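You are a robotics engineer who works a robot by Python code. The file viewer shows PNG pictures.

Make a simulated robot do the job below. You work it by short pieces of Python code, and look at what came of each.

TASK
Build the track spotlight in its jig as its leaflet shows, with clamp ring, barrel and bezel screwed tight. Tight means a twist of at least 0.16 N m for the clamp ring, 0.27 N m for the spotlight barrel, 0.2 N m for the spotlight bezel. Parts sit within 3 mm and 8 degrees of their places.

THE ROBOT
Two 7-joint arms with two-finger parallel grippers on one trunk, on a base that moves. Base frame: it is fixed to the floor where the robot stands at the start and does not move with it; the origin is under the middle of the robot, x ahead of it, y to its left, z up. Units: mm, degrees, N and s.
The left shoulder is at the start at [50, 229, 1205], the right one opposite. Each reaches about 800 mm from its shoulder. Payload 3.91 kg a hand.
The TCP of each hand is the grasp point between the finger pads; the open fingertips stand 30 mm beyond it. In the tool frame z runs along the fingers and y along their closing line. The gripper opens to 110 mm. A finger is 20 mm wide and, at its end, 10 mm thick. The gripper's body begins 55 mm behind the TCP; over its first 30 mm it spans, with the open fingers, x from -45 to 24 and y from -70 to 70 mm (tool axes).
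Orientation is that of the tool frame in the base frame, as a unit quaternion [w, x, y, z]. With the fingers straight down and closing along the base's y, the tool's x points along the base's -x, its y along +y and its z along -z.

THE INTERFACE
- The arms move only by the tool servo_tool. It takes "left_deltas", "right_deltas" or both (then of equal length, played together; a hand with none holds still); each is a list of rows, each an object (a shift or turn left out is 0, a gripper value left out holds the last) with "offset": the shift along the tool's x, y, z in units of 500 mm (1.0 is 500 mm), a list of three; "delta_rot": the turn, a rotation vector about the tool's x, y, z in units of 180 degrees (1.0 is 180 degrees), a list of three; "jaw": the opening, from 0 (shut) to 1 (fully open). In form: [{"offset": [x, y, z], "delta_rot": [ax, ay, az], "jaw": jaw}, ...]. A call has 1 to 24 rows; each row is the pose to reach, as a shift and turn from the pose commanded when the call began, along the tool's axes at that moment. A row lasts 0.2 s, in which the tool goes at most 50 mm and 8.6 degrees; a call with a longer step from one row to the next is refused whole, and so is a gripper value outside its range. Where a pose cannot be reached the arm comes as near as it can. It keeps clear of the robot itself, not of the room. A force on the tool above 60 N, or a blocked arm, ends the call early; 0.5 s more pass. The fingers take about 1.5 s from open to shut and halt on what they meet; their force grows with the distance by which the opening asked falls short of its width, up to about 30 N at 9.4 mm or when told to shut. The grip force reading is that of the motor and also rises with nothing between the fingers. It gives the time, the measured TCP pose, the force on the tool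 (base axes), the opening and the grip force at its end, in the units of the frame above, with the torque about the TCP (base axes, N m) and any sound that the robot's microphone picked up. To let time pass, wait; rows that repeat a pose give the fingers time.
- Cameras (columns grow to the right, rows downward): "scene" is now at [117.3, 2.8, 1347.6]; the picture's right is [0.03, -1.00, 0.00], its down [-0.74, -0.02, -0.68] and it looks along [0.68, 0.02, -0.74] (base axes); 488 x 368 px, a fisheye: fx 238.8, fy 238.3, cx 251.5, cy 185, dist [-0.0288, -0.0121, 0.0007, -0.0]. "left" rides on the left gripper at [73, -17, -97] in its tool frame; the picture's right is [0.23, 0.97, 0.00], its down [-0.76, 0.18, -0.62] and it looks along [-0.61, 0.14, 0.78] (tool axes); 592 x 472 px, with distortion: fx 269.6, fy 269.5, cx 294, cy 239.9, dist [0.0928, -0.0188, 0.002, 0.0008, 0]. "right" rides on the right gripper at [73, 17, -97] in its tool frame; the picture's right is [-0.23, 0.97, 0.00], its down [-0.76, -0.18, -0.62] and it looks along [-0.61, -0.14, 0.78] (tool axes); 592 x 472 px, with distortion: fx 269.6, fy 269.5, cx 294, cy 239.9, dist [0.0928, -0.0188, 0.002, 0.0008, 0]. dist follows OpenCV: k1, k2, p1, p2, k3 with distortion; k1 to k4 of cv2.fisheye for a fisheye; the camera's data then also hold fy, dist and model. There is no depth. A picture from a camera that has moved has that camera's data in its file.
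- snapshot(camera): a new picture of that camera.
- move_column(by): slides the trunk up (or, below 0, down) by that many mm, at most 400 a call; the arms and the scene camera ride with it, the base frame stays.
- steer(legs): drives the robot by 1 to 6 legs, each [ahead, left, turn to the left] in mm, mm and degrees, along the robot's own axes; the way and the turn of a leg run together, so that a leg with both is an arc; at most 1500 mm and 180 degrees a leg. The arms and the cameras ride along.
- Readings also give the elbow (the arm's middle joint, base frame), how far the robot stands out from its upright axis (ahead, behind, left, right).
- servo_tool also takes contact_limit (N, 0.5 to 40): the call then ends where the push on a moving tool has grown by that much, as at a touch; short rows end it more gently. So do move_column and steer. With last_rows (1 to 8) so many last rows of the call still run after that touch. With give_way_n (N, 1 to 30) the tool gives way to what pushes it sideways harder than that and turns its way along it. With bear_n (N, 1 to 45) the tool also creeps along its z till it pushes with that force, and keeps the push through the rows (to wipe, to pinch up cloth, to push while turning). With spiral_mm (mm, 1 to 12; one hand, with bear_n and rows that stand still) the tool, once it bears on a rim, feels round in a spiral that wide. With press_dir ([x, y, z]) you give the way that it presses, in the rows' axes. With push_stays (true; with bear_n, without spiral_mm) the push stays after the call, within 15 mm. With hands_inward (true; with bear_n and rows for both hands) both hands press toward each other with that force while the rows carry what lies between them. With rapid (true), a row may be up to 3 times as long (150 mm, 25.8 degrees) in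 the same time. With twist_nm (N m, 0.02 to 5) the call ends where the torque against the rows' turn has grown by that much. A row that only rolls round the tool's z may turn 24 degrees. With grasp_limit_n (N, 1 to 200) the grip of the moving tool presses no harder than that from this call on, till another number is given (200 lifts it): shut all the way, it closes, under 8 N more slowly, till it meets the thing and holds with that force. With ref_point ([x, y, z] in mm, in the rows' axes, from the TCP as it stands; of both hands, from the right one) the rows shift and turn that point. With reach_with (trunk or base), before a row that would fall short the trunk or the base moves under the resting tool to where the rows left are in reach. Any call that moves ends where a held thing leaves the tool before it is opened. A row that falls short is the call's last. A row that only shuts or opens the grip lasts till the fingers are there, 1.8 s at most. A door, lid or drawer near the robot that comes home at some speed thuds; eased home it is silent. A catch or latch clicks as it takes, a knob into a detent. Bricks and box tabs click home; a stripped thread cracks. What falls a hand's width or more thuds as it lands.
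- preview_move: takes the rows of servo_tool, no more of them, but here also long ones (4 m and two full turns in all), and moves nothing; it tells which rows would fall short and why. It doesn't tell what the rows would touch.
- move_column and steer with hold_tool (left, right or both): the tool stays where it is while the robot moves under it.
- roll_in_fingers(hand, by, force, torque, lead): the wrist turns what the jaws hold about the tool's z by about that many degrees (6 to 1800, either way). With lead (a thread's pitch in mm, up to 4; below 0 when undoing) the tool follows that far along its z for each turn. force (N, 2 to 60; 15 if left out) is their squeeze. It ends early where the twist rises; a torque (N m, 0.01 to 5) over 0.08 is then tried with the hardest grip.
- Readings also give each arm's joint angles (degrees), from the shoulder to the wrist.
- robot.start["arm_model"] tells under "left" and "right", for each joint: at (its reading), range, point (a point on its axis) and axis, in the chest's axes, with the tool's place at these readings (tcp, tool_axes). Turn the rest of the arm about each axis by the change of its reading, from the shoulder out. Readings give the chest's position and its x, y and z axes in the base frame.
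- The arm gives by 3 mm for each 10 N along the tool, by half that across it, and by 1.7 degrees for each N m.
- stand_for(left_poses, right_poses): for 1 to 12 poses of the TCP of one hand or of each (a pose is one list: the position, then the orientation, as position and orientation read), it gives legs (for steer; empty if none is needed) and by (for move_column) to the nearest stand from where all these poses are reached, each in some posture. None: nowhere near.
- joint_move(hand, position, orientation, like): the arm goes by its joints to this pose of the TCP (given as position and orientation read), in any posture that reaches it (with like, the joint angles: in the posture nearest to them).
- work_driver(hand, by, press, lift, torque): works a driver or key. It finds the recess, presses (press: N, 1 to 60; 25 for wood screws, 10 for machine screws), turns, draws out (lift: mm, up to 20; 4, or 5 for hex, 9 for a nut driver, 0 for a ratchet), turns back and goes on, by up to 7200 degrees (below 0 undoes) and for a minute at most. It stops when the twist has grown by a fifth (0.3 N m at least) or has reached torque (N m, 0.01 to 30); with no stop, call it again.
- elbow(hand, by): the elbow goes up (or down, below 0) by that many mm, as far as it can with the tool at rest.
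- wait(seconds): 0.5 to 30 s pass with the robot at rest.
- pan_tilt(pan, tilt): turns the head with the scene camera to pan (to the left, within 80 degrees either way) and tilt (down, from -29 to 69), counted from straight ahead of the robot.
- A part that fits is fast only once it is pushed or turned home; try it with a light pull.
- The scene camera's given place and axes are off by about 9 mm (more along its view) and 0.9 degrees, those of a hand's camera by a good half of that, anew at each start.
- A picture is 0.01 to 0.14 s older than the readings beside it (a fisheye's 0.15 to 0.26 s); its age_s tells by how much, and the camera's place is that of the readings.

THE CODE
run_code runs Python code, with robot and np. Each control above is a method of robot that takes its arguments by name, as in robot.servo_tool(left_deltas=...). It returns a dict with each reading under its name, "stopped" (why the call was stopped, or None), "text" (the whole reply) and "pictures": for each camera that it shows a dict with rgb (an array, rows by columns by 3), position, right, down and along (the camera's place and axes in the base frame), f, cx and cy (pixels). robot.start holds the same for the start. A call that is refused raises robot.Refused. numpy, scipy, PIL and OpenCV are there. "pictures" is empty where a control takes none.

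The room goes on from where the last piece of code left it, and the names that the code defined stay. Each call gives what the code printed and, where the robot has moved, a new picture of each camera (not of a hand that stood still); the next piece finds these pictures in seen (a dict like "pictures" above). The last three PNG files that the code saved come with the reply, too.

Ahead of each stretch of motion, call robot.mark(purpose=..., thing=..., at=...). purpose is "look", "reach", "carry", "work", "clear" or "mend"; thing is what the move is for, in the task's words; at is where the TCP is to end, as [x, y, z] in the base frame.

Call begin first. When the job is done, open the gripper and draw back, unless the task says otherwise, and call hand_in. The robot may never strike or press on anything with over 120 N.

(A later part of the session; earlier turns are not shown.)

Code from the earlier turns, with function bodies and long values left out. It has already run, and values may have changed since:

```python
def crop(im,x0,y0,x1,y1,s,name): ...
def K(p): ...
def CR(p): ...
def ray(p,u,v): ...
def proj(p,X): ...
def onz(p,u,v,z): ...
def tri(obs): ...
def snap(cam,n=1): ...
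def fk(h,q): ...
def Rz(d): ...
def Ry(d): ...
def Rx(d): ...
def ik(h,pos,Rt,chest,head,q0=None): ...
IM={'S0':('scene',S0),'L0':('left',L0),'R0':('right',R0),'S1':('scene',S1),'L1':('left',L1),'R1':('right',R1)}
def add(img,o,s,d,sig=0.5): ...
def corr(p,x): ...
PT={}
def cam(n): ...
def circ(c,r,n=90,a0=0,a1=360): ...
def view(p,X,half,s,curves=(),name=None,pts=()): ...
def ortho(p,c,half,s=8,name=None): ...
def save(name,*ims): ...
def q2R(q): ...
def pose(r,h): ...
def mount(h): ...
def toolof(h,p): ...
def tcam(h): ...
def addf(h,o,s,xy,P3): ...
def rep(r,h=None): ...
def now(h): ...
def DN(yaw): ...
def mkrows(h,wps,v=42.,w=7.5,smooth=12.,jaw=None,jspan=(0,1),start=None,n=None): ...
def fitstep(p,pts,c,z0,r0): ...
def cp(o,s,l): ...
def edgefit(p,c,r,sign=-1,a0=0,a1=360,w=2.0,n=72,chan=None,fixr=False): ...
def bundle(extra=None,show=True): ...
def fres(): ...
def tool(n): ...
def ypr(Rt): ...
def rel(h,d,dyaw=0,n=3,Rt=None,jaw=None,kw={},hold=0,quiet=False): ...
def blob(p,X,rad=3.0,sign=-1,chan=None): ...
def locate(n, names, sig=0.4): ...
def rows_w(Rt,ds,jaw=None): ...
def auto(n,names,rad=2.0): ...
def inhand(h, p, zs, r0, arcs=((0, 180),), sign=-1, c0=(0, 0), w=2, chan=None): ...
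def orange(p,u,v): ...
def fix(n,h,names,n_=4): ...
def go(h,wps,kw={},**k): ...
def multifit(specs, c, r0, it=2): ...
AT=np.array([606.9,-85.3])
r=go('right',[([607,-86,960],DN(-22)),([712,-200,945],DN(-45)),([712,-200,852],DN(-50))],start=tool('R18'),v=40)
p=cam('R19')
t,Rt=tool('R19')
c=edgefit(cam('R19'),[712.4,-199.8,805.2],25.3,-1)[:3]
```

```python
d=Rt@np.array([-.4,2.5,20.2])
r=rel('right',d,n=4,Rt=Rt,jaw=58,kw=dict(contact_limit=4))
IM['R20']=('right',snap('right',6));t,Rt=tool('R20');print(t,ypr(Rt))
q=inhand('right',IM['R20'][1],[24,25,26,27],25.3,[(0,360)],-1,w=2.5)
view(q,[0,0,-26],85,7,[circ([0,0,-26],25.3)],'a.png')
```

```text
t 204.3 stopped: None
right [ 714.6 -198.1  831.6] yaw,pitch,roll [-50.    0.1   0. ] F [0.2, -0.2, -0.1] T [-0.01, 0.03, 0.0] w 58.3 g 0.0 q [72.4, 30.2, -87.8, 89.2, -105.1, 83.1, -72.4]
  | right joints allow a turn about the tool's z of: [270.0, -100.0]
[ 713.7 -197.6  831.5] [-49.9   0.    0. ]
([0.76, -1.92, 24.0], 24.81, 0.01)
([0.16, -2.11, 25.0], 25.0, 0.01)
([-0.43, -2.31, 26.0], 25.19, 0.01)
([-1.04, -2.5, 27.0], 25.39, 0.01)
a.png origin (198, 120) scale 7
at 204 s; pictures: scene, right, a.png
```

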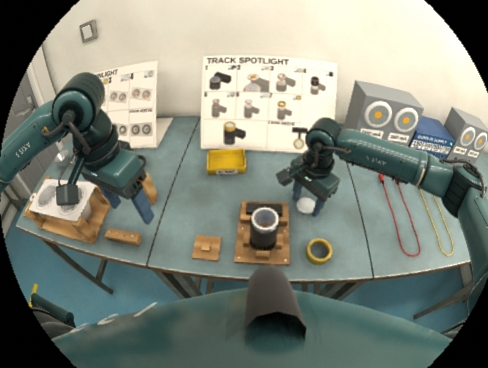

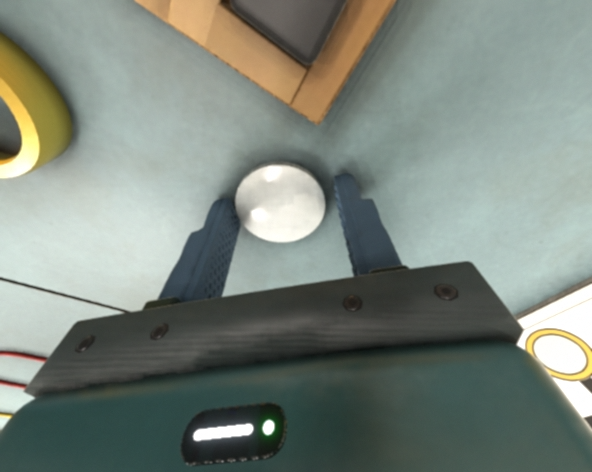

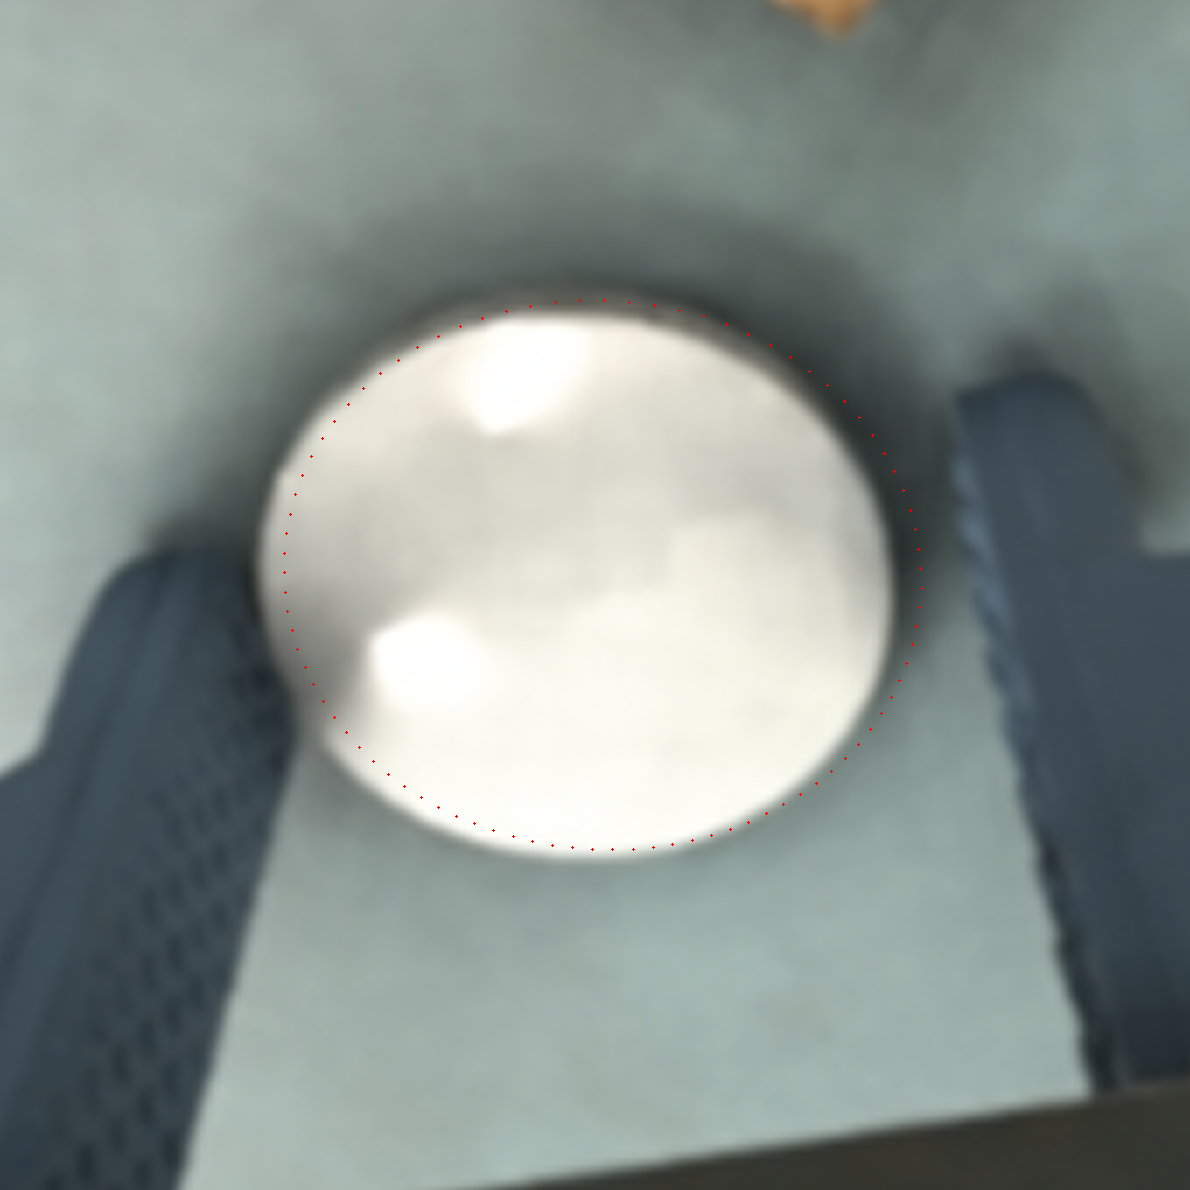

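```python
o=(np.array([-.3,-1.7,0.3])/500).tolist()
r=robot.servo_tool(right_deltas=[{'offset':o},{'offset':o,'jaw':0.0}],grasp_limit_n=14);rep(r,'right')
IM['R21']=('right',snap('right',6))
q=inhand('right',IM['R21'][1],[25,26,27],25.3,[(-55,55),(130,230)],-1,w=2.5)
view(q,[0,0,-26],85,7,[circ([0,0,-26],25.3)],'a.png')
```

```text
t 205.4 stopped: None
right [ 713.  -199.5  831.2] yaw,pitch,roll [-50.    0.1   0. ] F [0.1, 0.8, 0.0] T [0.0, -0.01, 0.02] w 49.0 g 14.2 q [72.2, 30.6, -87.9, 89.5, -105.3, 82.9, -72.3]
  | right joints allow a turn about the tool's z of: [270.0, -100.0]
([-0.37, -0.18, 25.0], 25.21, 0.01)
([-0.98, -0.36, 26.0], 25.4, 0.0)
([-1.58, -0.54, 27.0], 25.6, 0.01)
a.png origin (198, 120) scale 7
at 205 s; pictures: scene, right, a.png
```

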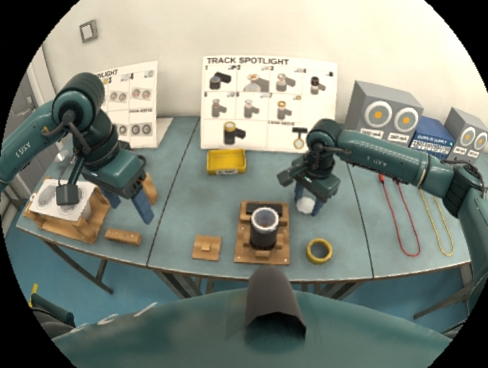

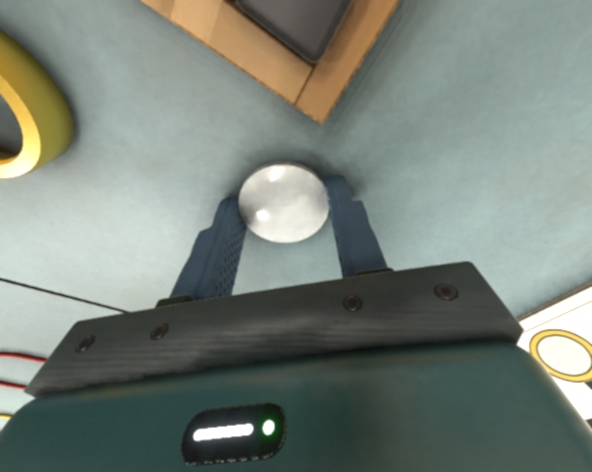

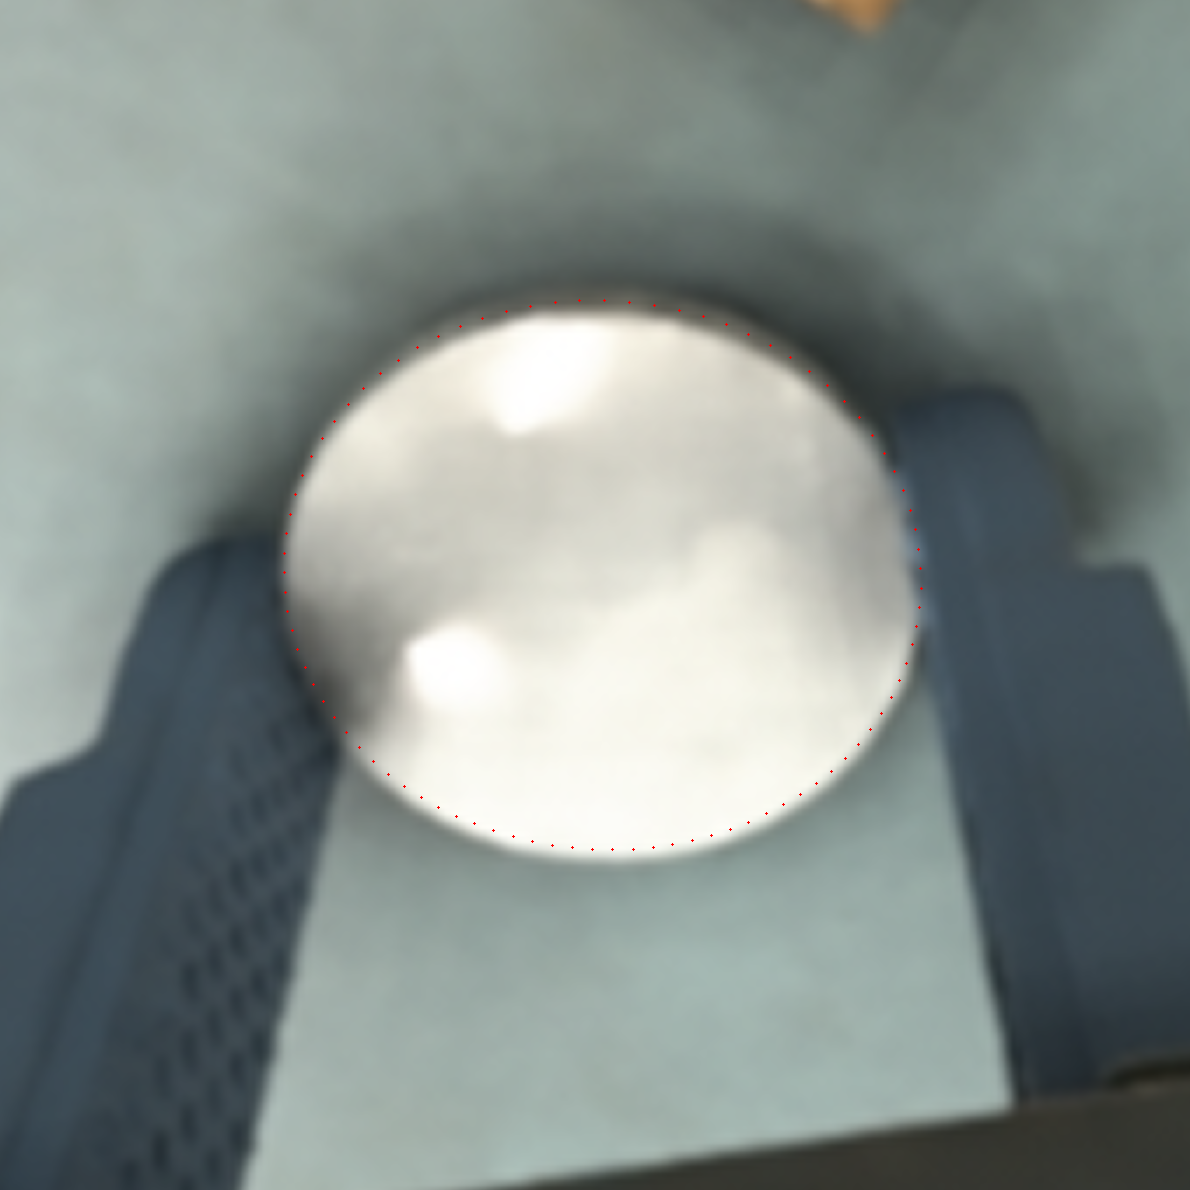

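```python
AT=np.array([607.0,-85.6])
robot.mark(purpose="carry",thing="diffuser",at=[607,-85.6,934])
t0=(tool('R21')[0]+pose(r,'right')[0])/2;print(t0)
r=go('right',[([712,-199,900],DN(-45)),([665,-150,962],DN(-22)),([606.6,-85.6,962],DN(0)),([606.6,-85.6,944],DN(0))],start=(t0,DN(-50)),v=36,smooth=10)
t,Rt=fix('R22','right',['sA','sB','sD'],6)
q=inhand('right',IM['R22'][1],[25,26],25.3,[(-55,55)],-1,w=2.5)
view(cam('R22'),[*AT,900],150,4,[circ([*AT,904.5],25.35),circ([*AT,893.8],29)],'a.png',pts=[PT[k] for k in ['sA','sB','sC','sD']])
```

```text
[ 712.1 -199.2  831.3]
10 rows; preview: every row is in reach
t 207.8 stopped: None
right [608.3 -86.5 944.7] yaw,pitch,roll [-0.1  0.1  0.3] F [0.8, -0.3, -0.9] T [0.0, -0.01, 0.0] w 49.1 g 14.3 q [82.6, 19.5, -84.5, 108.7, -95.6, 94.7, -93.2]
  | right joints allow a turn about the tool's z of: [270.0, -70.0]
R22 dev [1.31, -0.41, 0.73, 0.0, 0.03, 0.04] res [0.3, -0.2, -0.2, 0.1, 0.0, -0.0]
R22 tool [609.01, -86.91, 945.17] [-0.1  0.1  0.4] to axis [-3.31, 1.11]
([-0.06, -0.08, 25.0], 25.43, 0.12)
([-0.65, -0.26, 26.0], 25.63, 0.11)
a.png origin (135, 36) scale 4
at 208 s; pictures: scene, right, a.png
```

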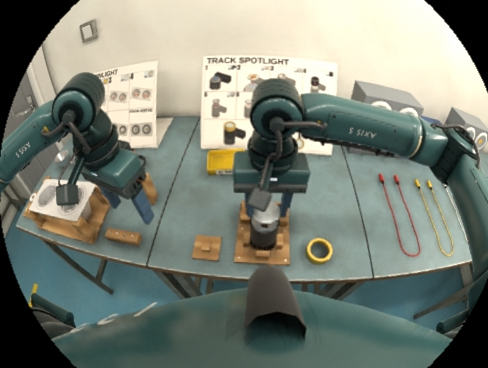

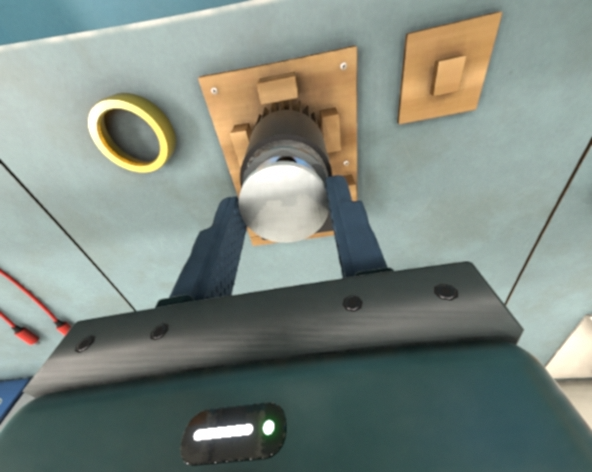

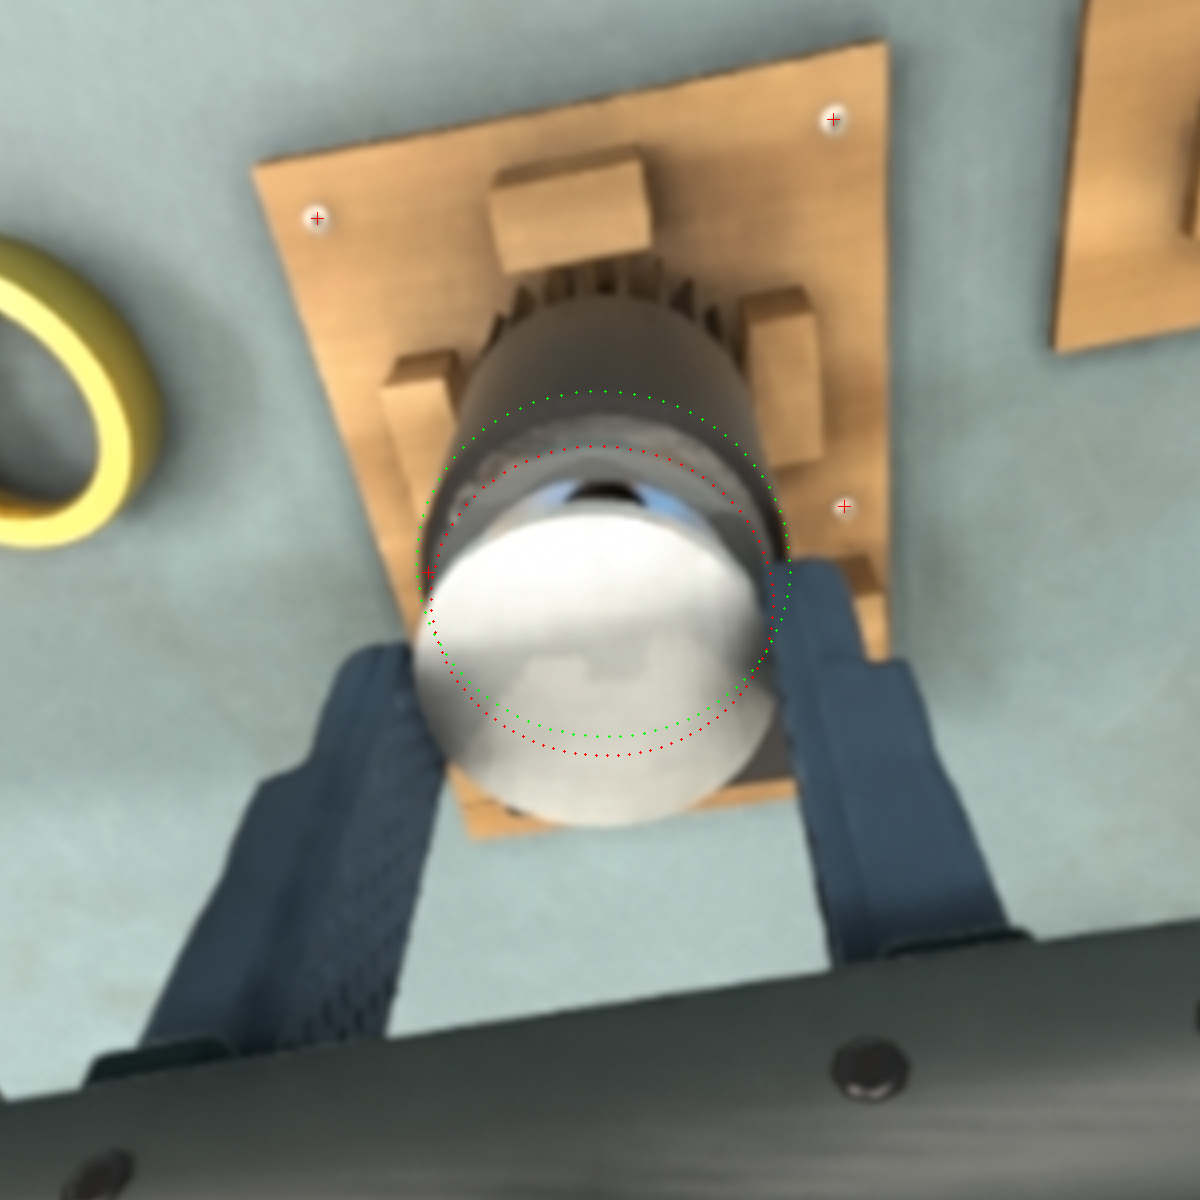

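```python
r=rel('right',[-1.9,1.3,-5.5],n=2,Rt=Rt)
t,Rt=fix('R23','right',['sA','sB','sD'],6);print(t+Rt@[-.3,-.1,25.3])
view(cam('R23'),[*AT,900],70,7,[circ([*AT,904.5],25.35),circ([*AT,893.8],26)],'a.png')
```

```text
t 208.3 stopped: None
right [605.  -86.2 939.6] yaw,pitch,roll [-0.1  0.1  0.3] F [-0.1, -0.3, -0.7] T [-0.02, 0.0, 0.01] w 49.1 g 14.3 q [82.1, 19.3, -85.0, 109.0, -96.2, 94.3, -92.7]
  | right joints allow a turn about the tool's z of: [270.0, -80.0]
R23 dev [-0.29, -0.13, -0.36, 0.01, -0.0, -0.02] res [-0.1, 0.0, -0.1, -0.1, 0.2, 0.0]
R23 tool [606.23, -85.75, 939.28] [-0.2  0.1  0.4] to axis [-0.53, -0.05]
[606.5 -85.7 914. ]
a.png origin (214, 125) scale 7
at 208 s; pictures: scene, right, a.png
```

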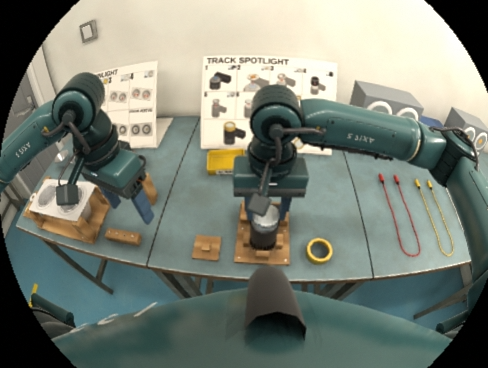

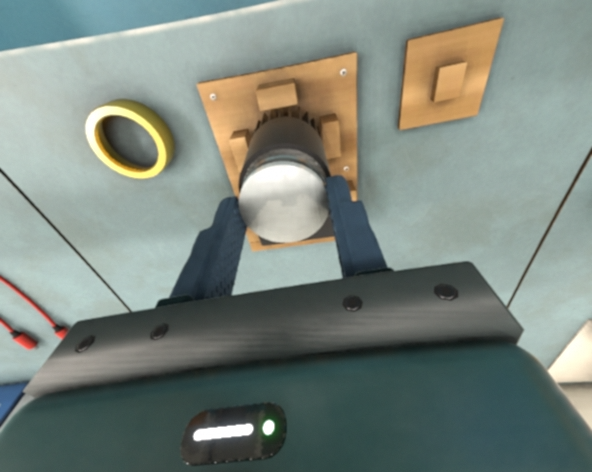

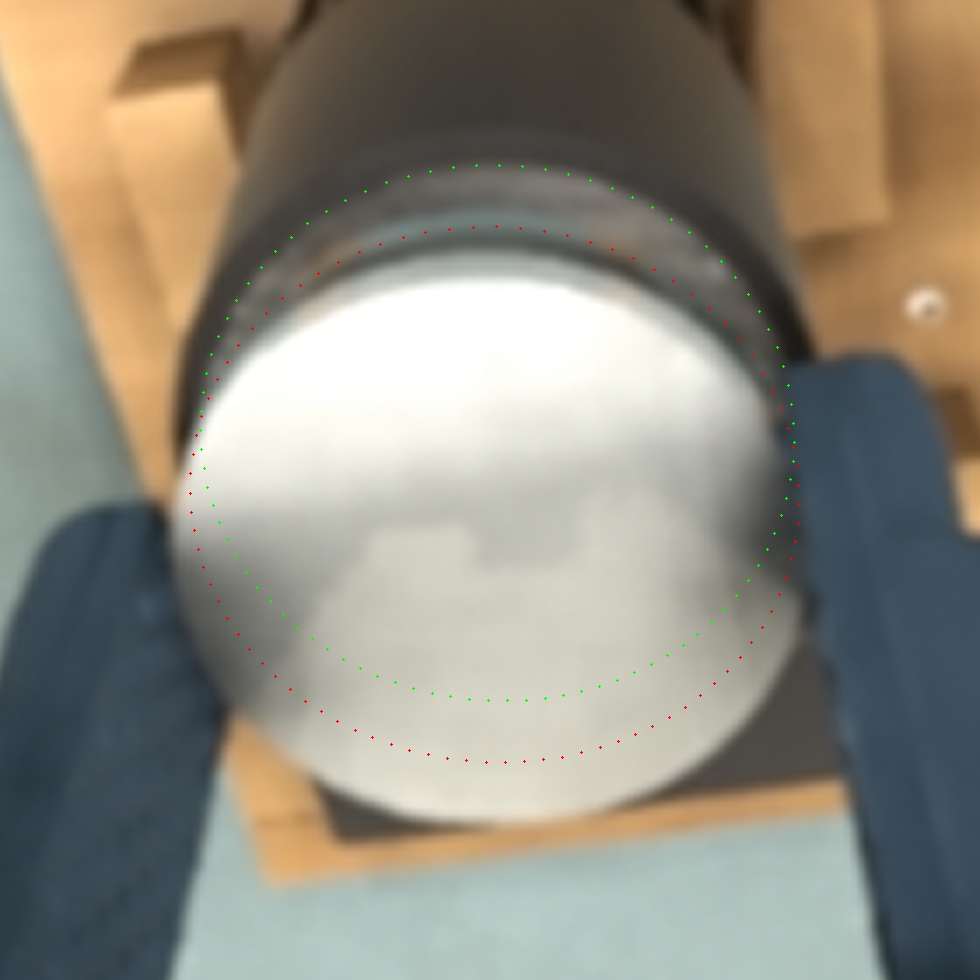

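```python
r=robot.servo_tool(right_deltas=rows_w(Rt,[(.4,.1,-1.6*k) for k in range(1,8)]),contact_limit=3);rep(r,'right')
t,Rt=fix('R24','right',['sA','sB','sD'],6);print(t+Rt@[-.3,-.1,25.3])
q=inhand('right',IM['R24'][1],[25,26],25.3,[(-55,55)],-1,w=2.5)
view(cam('R24'),[*AT,900],70,7,[circ([*AT,904.5],25.35),circ([*AT,893.8],26)],'a.png')
```

```text
t 209.5 stopped: stopped in row 3 (right hand): the force on the tool changed by as much as was asked; the commanded pose now lies on the row's line, as far along as the tool got
right [606.2 -86.7 935.9] yaw,pitch,roll [-0.1 -0.   0.3] F [-0.8, -0.2, 0.3] T [-0.01, 0.0, 0.02] w 49.1 g 14.2 q [81.8, 19.3, -85.2, 109.0, -96.6, 94.0, -92.7]
  | right joints allow a turn about the tool's z of: [270.0, -80.0]
  | stopped in row 3 (right hand): the force on the tool changed by as much as was asked; the commanded pose now lies on the row's line, as far along as the tool got
R24 dev [0.29, 0.09, -0.06, -0.01, 0.0, 0.03] res [0.0, -0.2, -0.1, 0.1, 0.1, 0.1]
R24 tool [606.25, -85.71, 936.56] [-0.1  0.1  0.5] to axis [-0.55, -0.09]
[606.5 -85.6 911.3]
([-0.35, -0.16, 25.0], 25.32, 0.12)
([-1.05, -0.33, 26.0], 25.43, 0.11)
a.png origin (214, 127) scale 7
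at 210 s; pictures: scene, a.png
```

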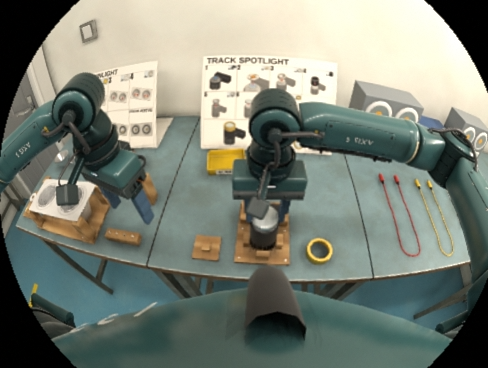

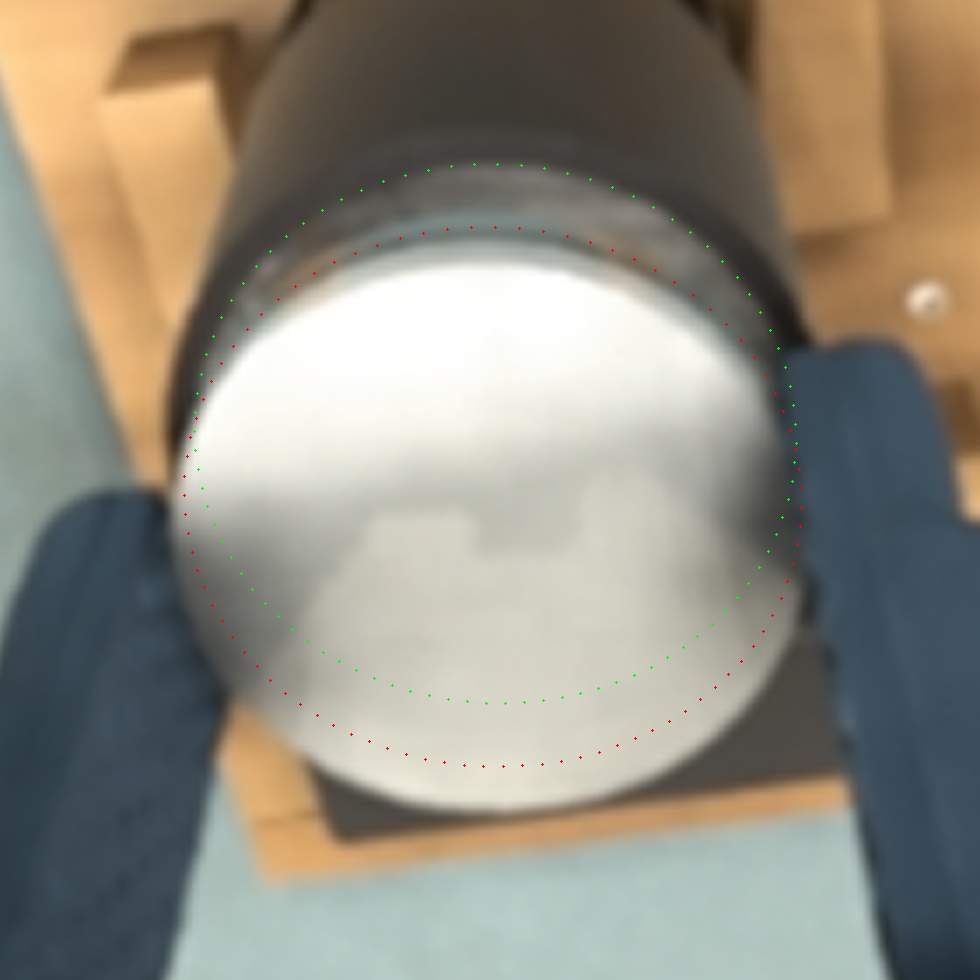

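```python
robot.mark(purpose="clear",thing="diffuser",at=[606.3,-85.7,936.5])
r=robot.servo_tool(right_deltas=[{'jaw':64/110}]);rep(r,'right')
t,Rt=fix('R25','right',['sA','sB','sD'],6);p=cam('R25')
for z in (906,908,910,912): print(edgefit(p,[*AT,z],25.3,-1,a0=(-100,100),a1=(20,260),w=2.5)[:3])
view(p,[*AT,900],70,7,[circ([*AT,904.5],25.35),circ([*AT,893.8],26)],'a.png')
IM['S5']=('scene',snap('scene',6));IM['L22']=('left',snap('left',6))
save('b.png',view(cam('S5'),[*AT,890],35,9),view(cam('L22'),[*AT,885],45,7))
```

```text
t 210.3 stopped: None
right [606.2 -86.7 935.8] yaw,pitch,roll [-0.1 -0.   0.3] F [-0.2, -0.8, -0.4] T [-0.02, 0.01, 0.02] w 64.1 g 0.1 q [81.8, 19.3, -85.2, 109.0, -96.6, 94.0, -92.7]
  | right joints allow a turn about the tool's z of: [270.0, -80.0]
R25 dev [0.14, -0.45, 0.76, 0.02, -0.02, 0.02] res [0.0, 0.0, 0.5, 0.3, -1.1, -6.2]
R25 tool [606.22, -85.9, 935.54] [-0.1  0.1  0.5] to axis [-0.52, 0.1]
(array([607.9, -86. , 906. ]), np.float64(25.67), 0.2)
(array([606.7, -85.6, 908. ]), np.float64(25.28), 0.14)
(array([605.5, -85.3, 910. ]), np.float64(24.91), 0.23)
(array([604.3, -85. , 912. ]), np.float64(24.53), 0.22)
a.png origin (214, 128) scale 7
at 210 s; pictures: scene, right, a.png, b.png
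```

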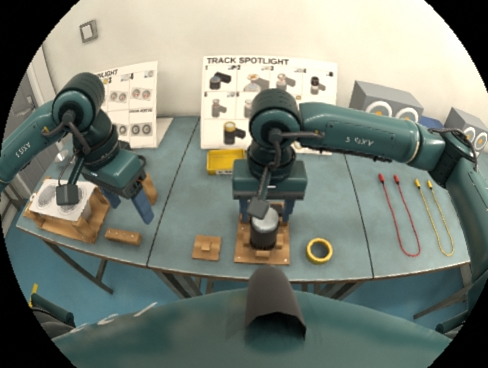

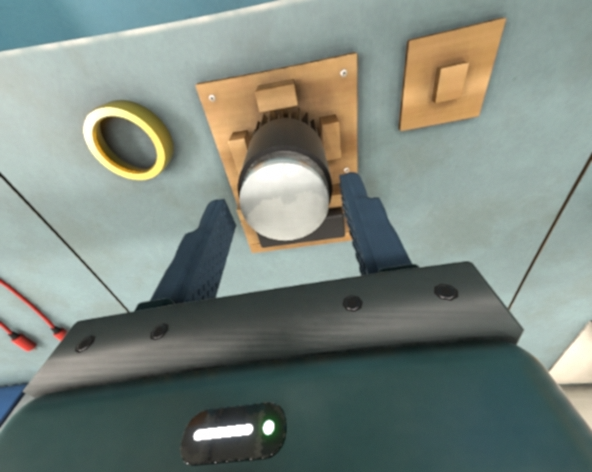

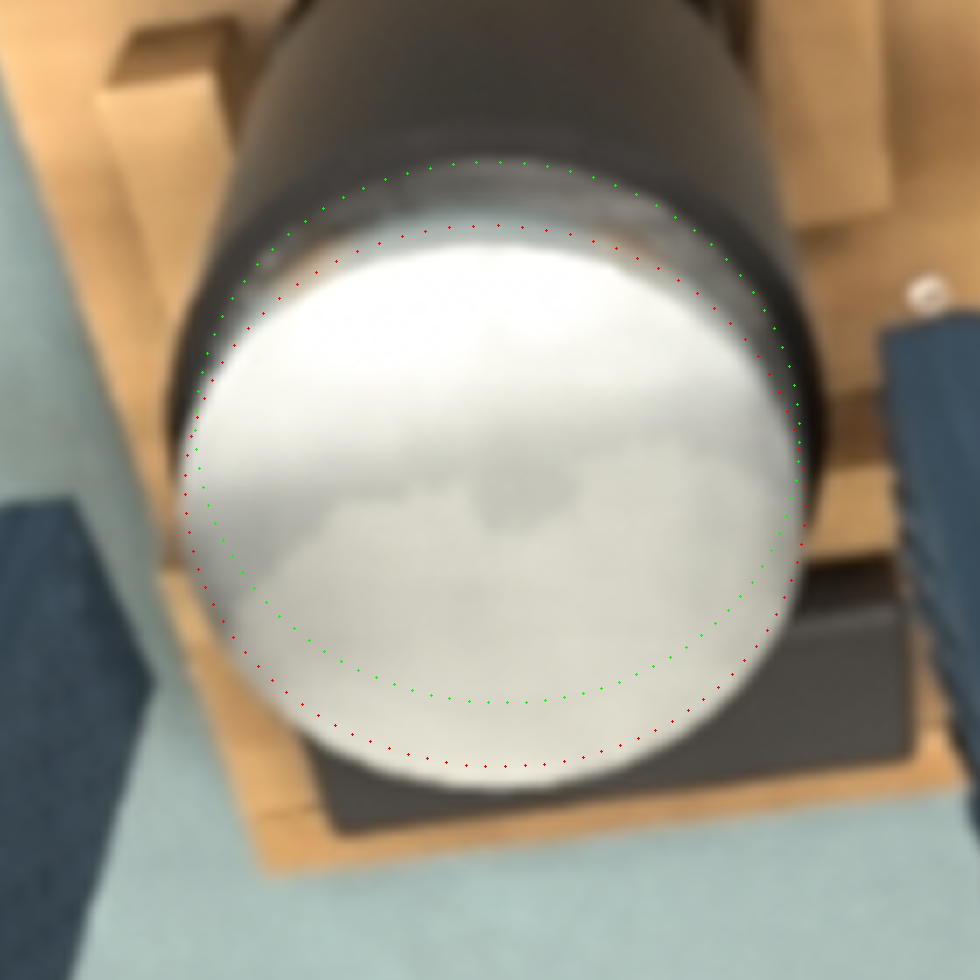

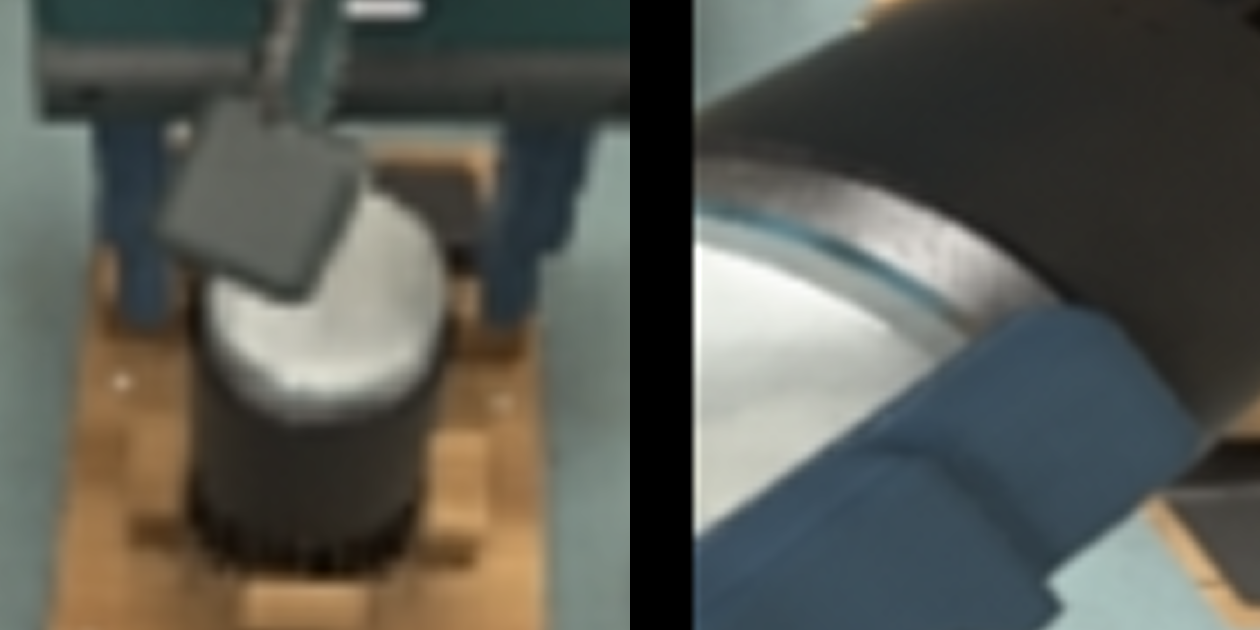

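```python
robot.mark(purpose="reach",thing="spotlight bezel",at=[579.3,-210.9,834])
r=go('right',[([606,-87,965],DN(5)),([579.3,-210.9,950],DN(38)),([579.3,-210.9,860],DN(42))],start=tool('R24'),v=40,jaw=72,jspan=(.1,1))
IM['R26']=('right',snap('right',6));p=cam('R26');t,Rt=tool('R26');print(t,ypr(Rt))
B=[579.3,-210.9,818.4]
c=edgefit(p,B,28.6,-1,w=3,chan=(.5,.5,-.3))[:3];print(c,c[0]-t);print(edgefit(p,B,22,1,w=3,chan=(.5,.5,-.3))[:3])
view(p,B,90,6,[circ(B,28.6),circ([*B[:2],798.3],29)],'a.png')
```

```text
9 rows; preview: every row is in reach
t 212.5 stopped: None
right [ 578.1 -208.1  860.5] yaw,pitch,roll [41.9 -0.1 -0.3] F [0.6, 0.4, -0.3] T [0.01, -0.01, 0.0] w 72.3 g 0.1 q [72.7, 43.0, -90.7, 123.0, -107.6, 86.8, -143.2]
  | right joints allow a turn about the tool's z of: [330.0, -30.0]
[ 579.5 -207.8  860.5] [42.  -0.  -0.4]
(array([ 580.4, -211.9,  818.4]), np.float64(28.48), 0.13) [  0.9  -4.1 -42.1]
(array([ 578.9, -212.4,  818.4]), np.float64(21.37), 0.34)
a.png origin (190, 99) scale 6
at 213 s; pictures: scene, right, a.png
```

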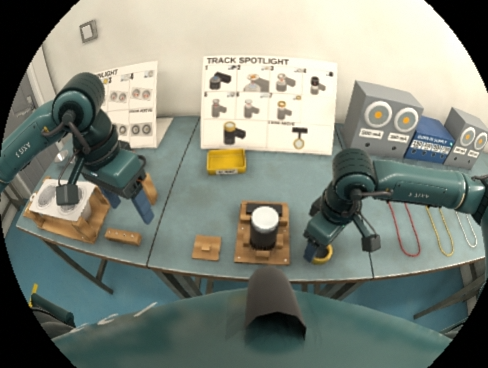

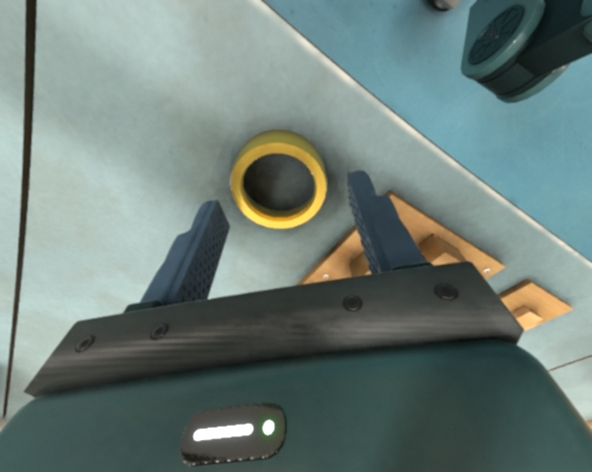

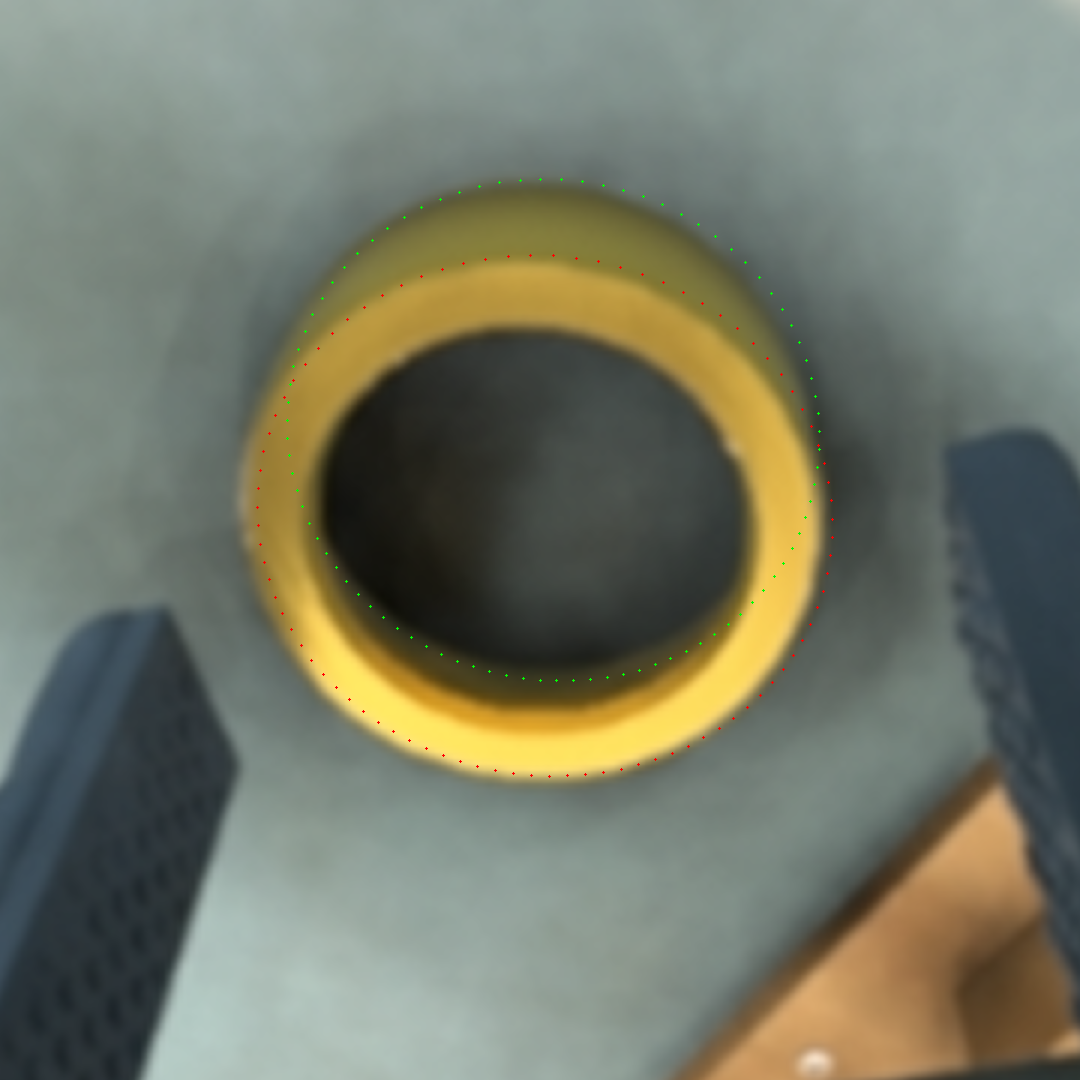

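```python
r=rel('right',[.8,-3.6,-26],n=3,Rt=Rt,jaw=67)
IM['R27']=('right',snap('right',6));t,Rt=tool('R27');print(t,ypr(Rt))
q=inhand('right',IM['R27'][1],[14.5,16,17.5],28.6,[(0,360)],-1,w=3,chan=(.5,.5,-.3))
q=inhand('right',IM['R27'][1],[35,36.5,38],29,[(130,205)],1,w=2,chan=(-.5,-.3,1))
view(q,[0,0,-16],90,6,[circ([0,0,-16],28.6),circ([0,0,-36],29)],'a.png')
```

```text
t 213.4 stopped: None
right [ 579.2 -214.2  833.6] yaw,pitch,roll [41.9 -0.1 -0.3] F [-0.2, -0.2, 0.9] T [0.02, 0.01, -0.01] w 67.1 g 0.1 q [70.1, 43.7, -92.7, 121.1, -111.0, 84.0, -144.9]
  | right joints allow a turn about the tool's z of: [330.0, -30.0]
[ 579.8 -213.9  834.2] [42.1 -0.1 -0.4]
([-0.49, 3.0, 14.5], 28.13, 0.03)
([-1.49, 2.73, 16.0], 28.48, 0.02)
([-2.48, 2.48, 17.5], 28.84, 0.02)
([-0.71, 2.88, 35.0], 28.64, 0.02)
([-1.42, 2.71, 36.5], 28.83, 0.03)
([-2.49, 2.4, 38.0], 29.37, 0.04)
a.png origin (193, 125) scale 6
at 213 s; pictures: scene, right, a.png
```

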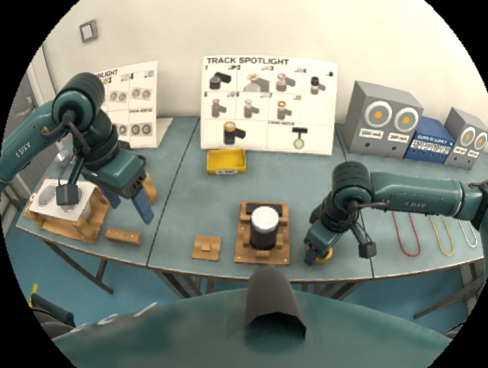

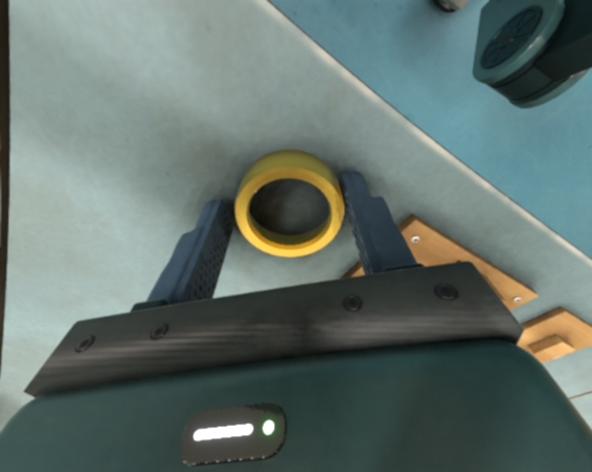

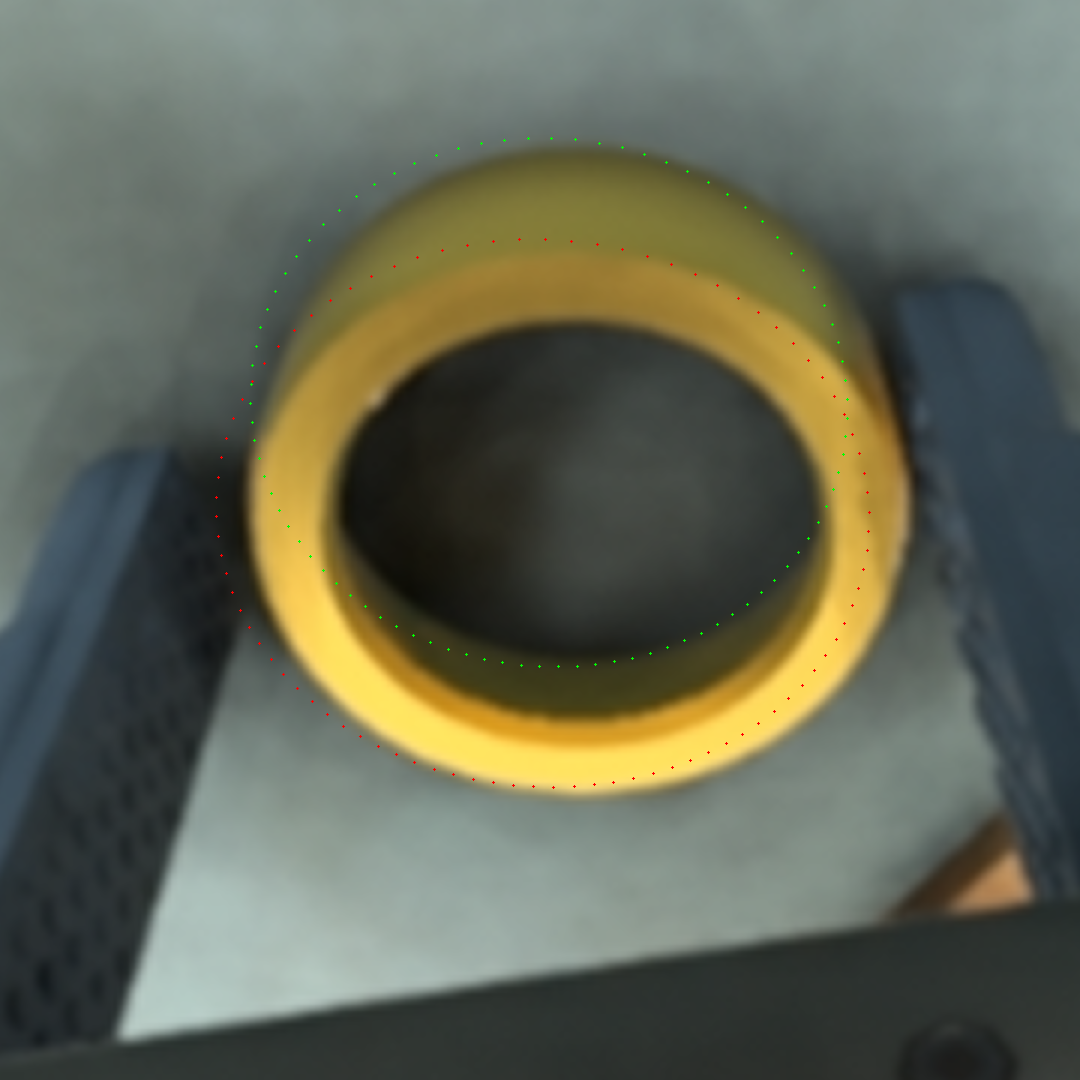

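```python
o=(np.array([-1.1,2.1,0])/500).tolist()
r=robot.servo_tool(right_deltas=[{'offset':o},{'offset':o,'jaw':0.0}],grasp_limit_n=25);rep(r,'right')
IM['R28']=('right',snap('right',6))
q=inhand('right',IM['R28'][1],[15,16,17],28.6,[(-60,60),(125,230)],-1,w=2.5,chan=(.5,.5,-.3))
q=inhand('right',IM['R28'][1],[35,36.5],29,[(130,205)],1,w=2,chan=(-.5,-.3,1))
view(q,[0,0,-16],90,6,[circ([0,0,-16],28.6),circ([0,0,-36],29)],'a.png')
```

```text
t 214.5 stopped: None
right [ 579.3 -212.1  836. ] yaw,pitch,roll [41.9 -0.1 -0.3] F [-0.3, 0.3, -0.2] T [0.02, -0.01, 0.06] w 57.4 g 23.6 q [70.2, 43.5, -92.6, 121.3, -110.9, 84.1, -144.7]
  | right joints allow a turn about the tool's z of: [330.0, -30.0]
([-0.26, 0.25, 15.0], 27.91, 0.12)
([-0.91, 0.04, 16.0], 28.14, 0.1)
([-1.57, -0.15, 17.0], 28.38, 0.09)
([-0.94, 0.21, 35.0], 29.05, 0.01)
([-1.76, -0.04, 36.5], 29.34, 0.03)
a.png origin (193, 125) scale 6
at 215 s; pictures: scene, right, a.png
```

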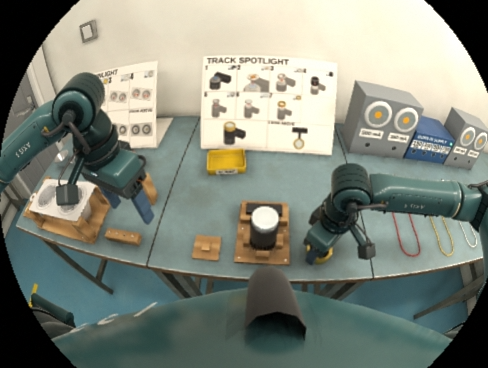

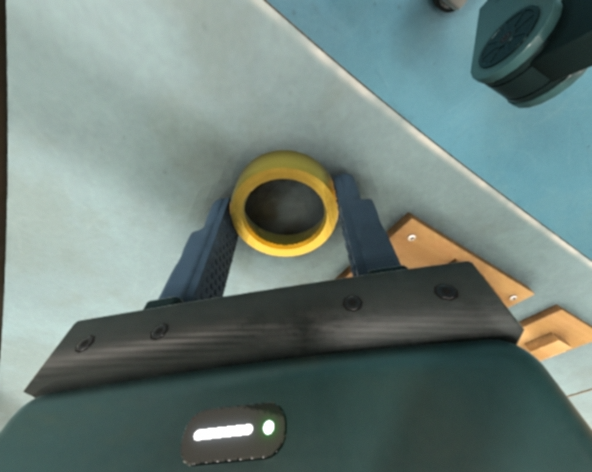

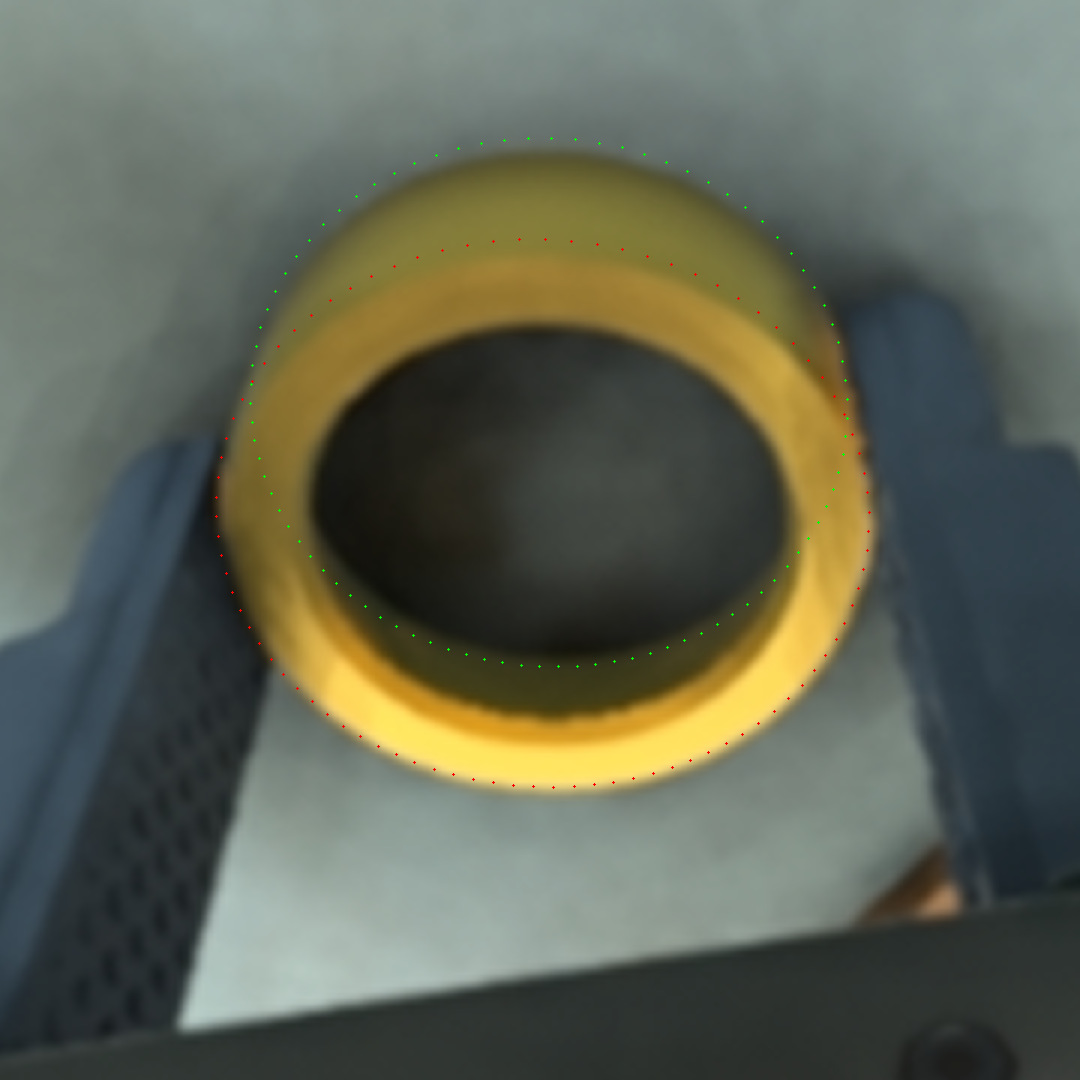

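```python
robot.mark(purpose="carry",thing="spotlight bezel",at=[606.2,-86.3,934])
t0=(tool('R28')[0]+pose(r,'right')[0])/2;print(t0)
r=go('right',[([579,-211,905],DN(42)),([588,-170,968],DN(42)),([606.2,-86.3,968],DN(42)),([606.2,-86.3,950],DN(42))],start=(t0,tool('R28')[1]),v=36,smooth=10)
t,Rt=fix('R29','right',['sA','sB','sC'],6);print(t+Rt@[-1.1,0,35.7])
q=inhand('right',IM['R29'][1],[15,16,17],28.6,[(-60,60)],-1,w=2.5,chan=(.5,.5,-.8))
view(cam('R29'),[*AT,900],150,4,[circ([*AT,908.3],25.3),circ([*AT,893.8],29)],'a.png',pts=[PT[k] for k in ['sA','sB','sC','sD']])
```

```text
[ 579.1 -212.2  835.8]
9 rows; preview: every row is in reach
t 216.7 stopped: None
right [605.3 -87.1 948. ] yaw,pitch,roll [42.1  0.  -0. ] F [-0.5, -0.1, 0.5] T [0.03, -0.01, -0.02] w 57.3 g 23.3 q [83.1, 19.3, -84.8, 109.1, -95.2, 94.8, -134.7]
  | right joints allow a turn about the tool's z of: [310.0, -30.0]
R29 dev [0.14, -1.84, -0.59, 0.06, -0.0, 0.02] res [0.1, -0.2, -0.1, 0.1, 0.0, 0.0]
R29 tool [606.12, -87.01, 948.81] [42.1  0.   0. ] to axis [-0.42, 1.21]
[606.9 -86.2 913.1]
([-0.26, 0.32, 15.0], 27.77, 0.01)
([-0.93, 0.13, 16.0], 27.99, 0.02)
([-1.6, -0.08, 17.0], 28.21, 0.01)
a.png origin (136, 38) scale 4
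at 217 s; pictures: scene, right, a.png
```

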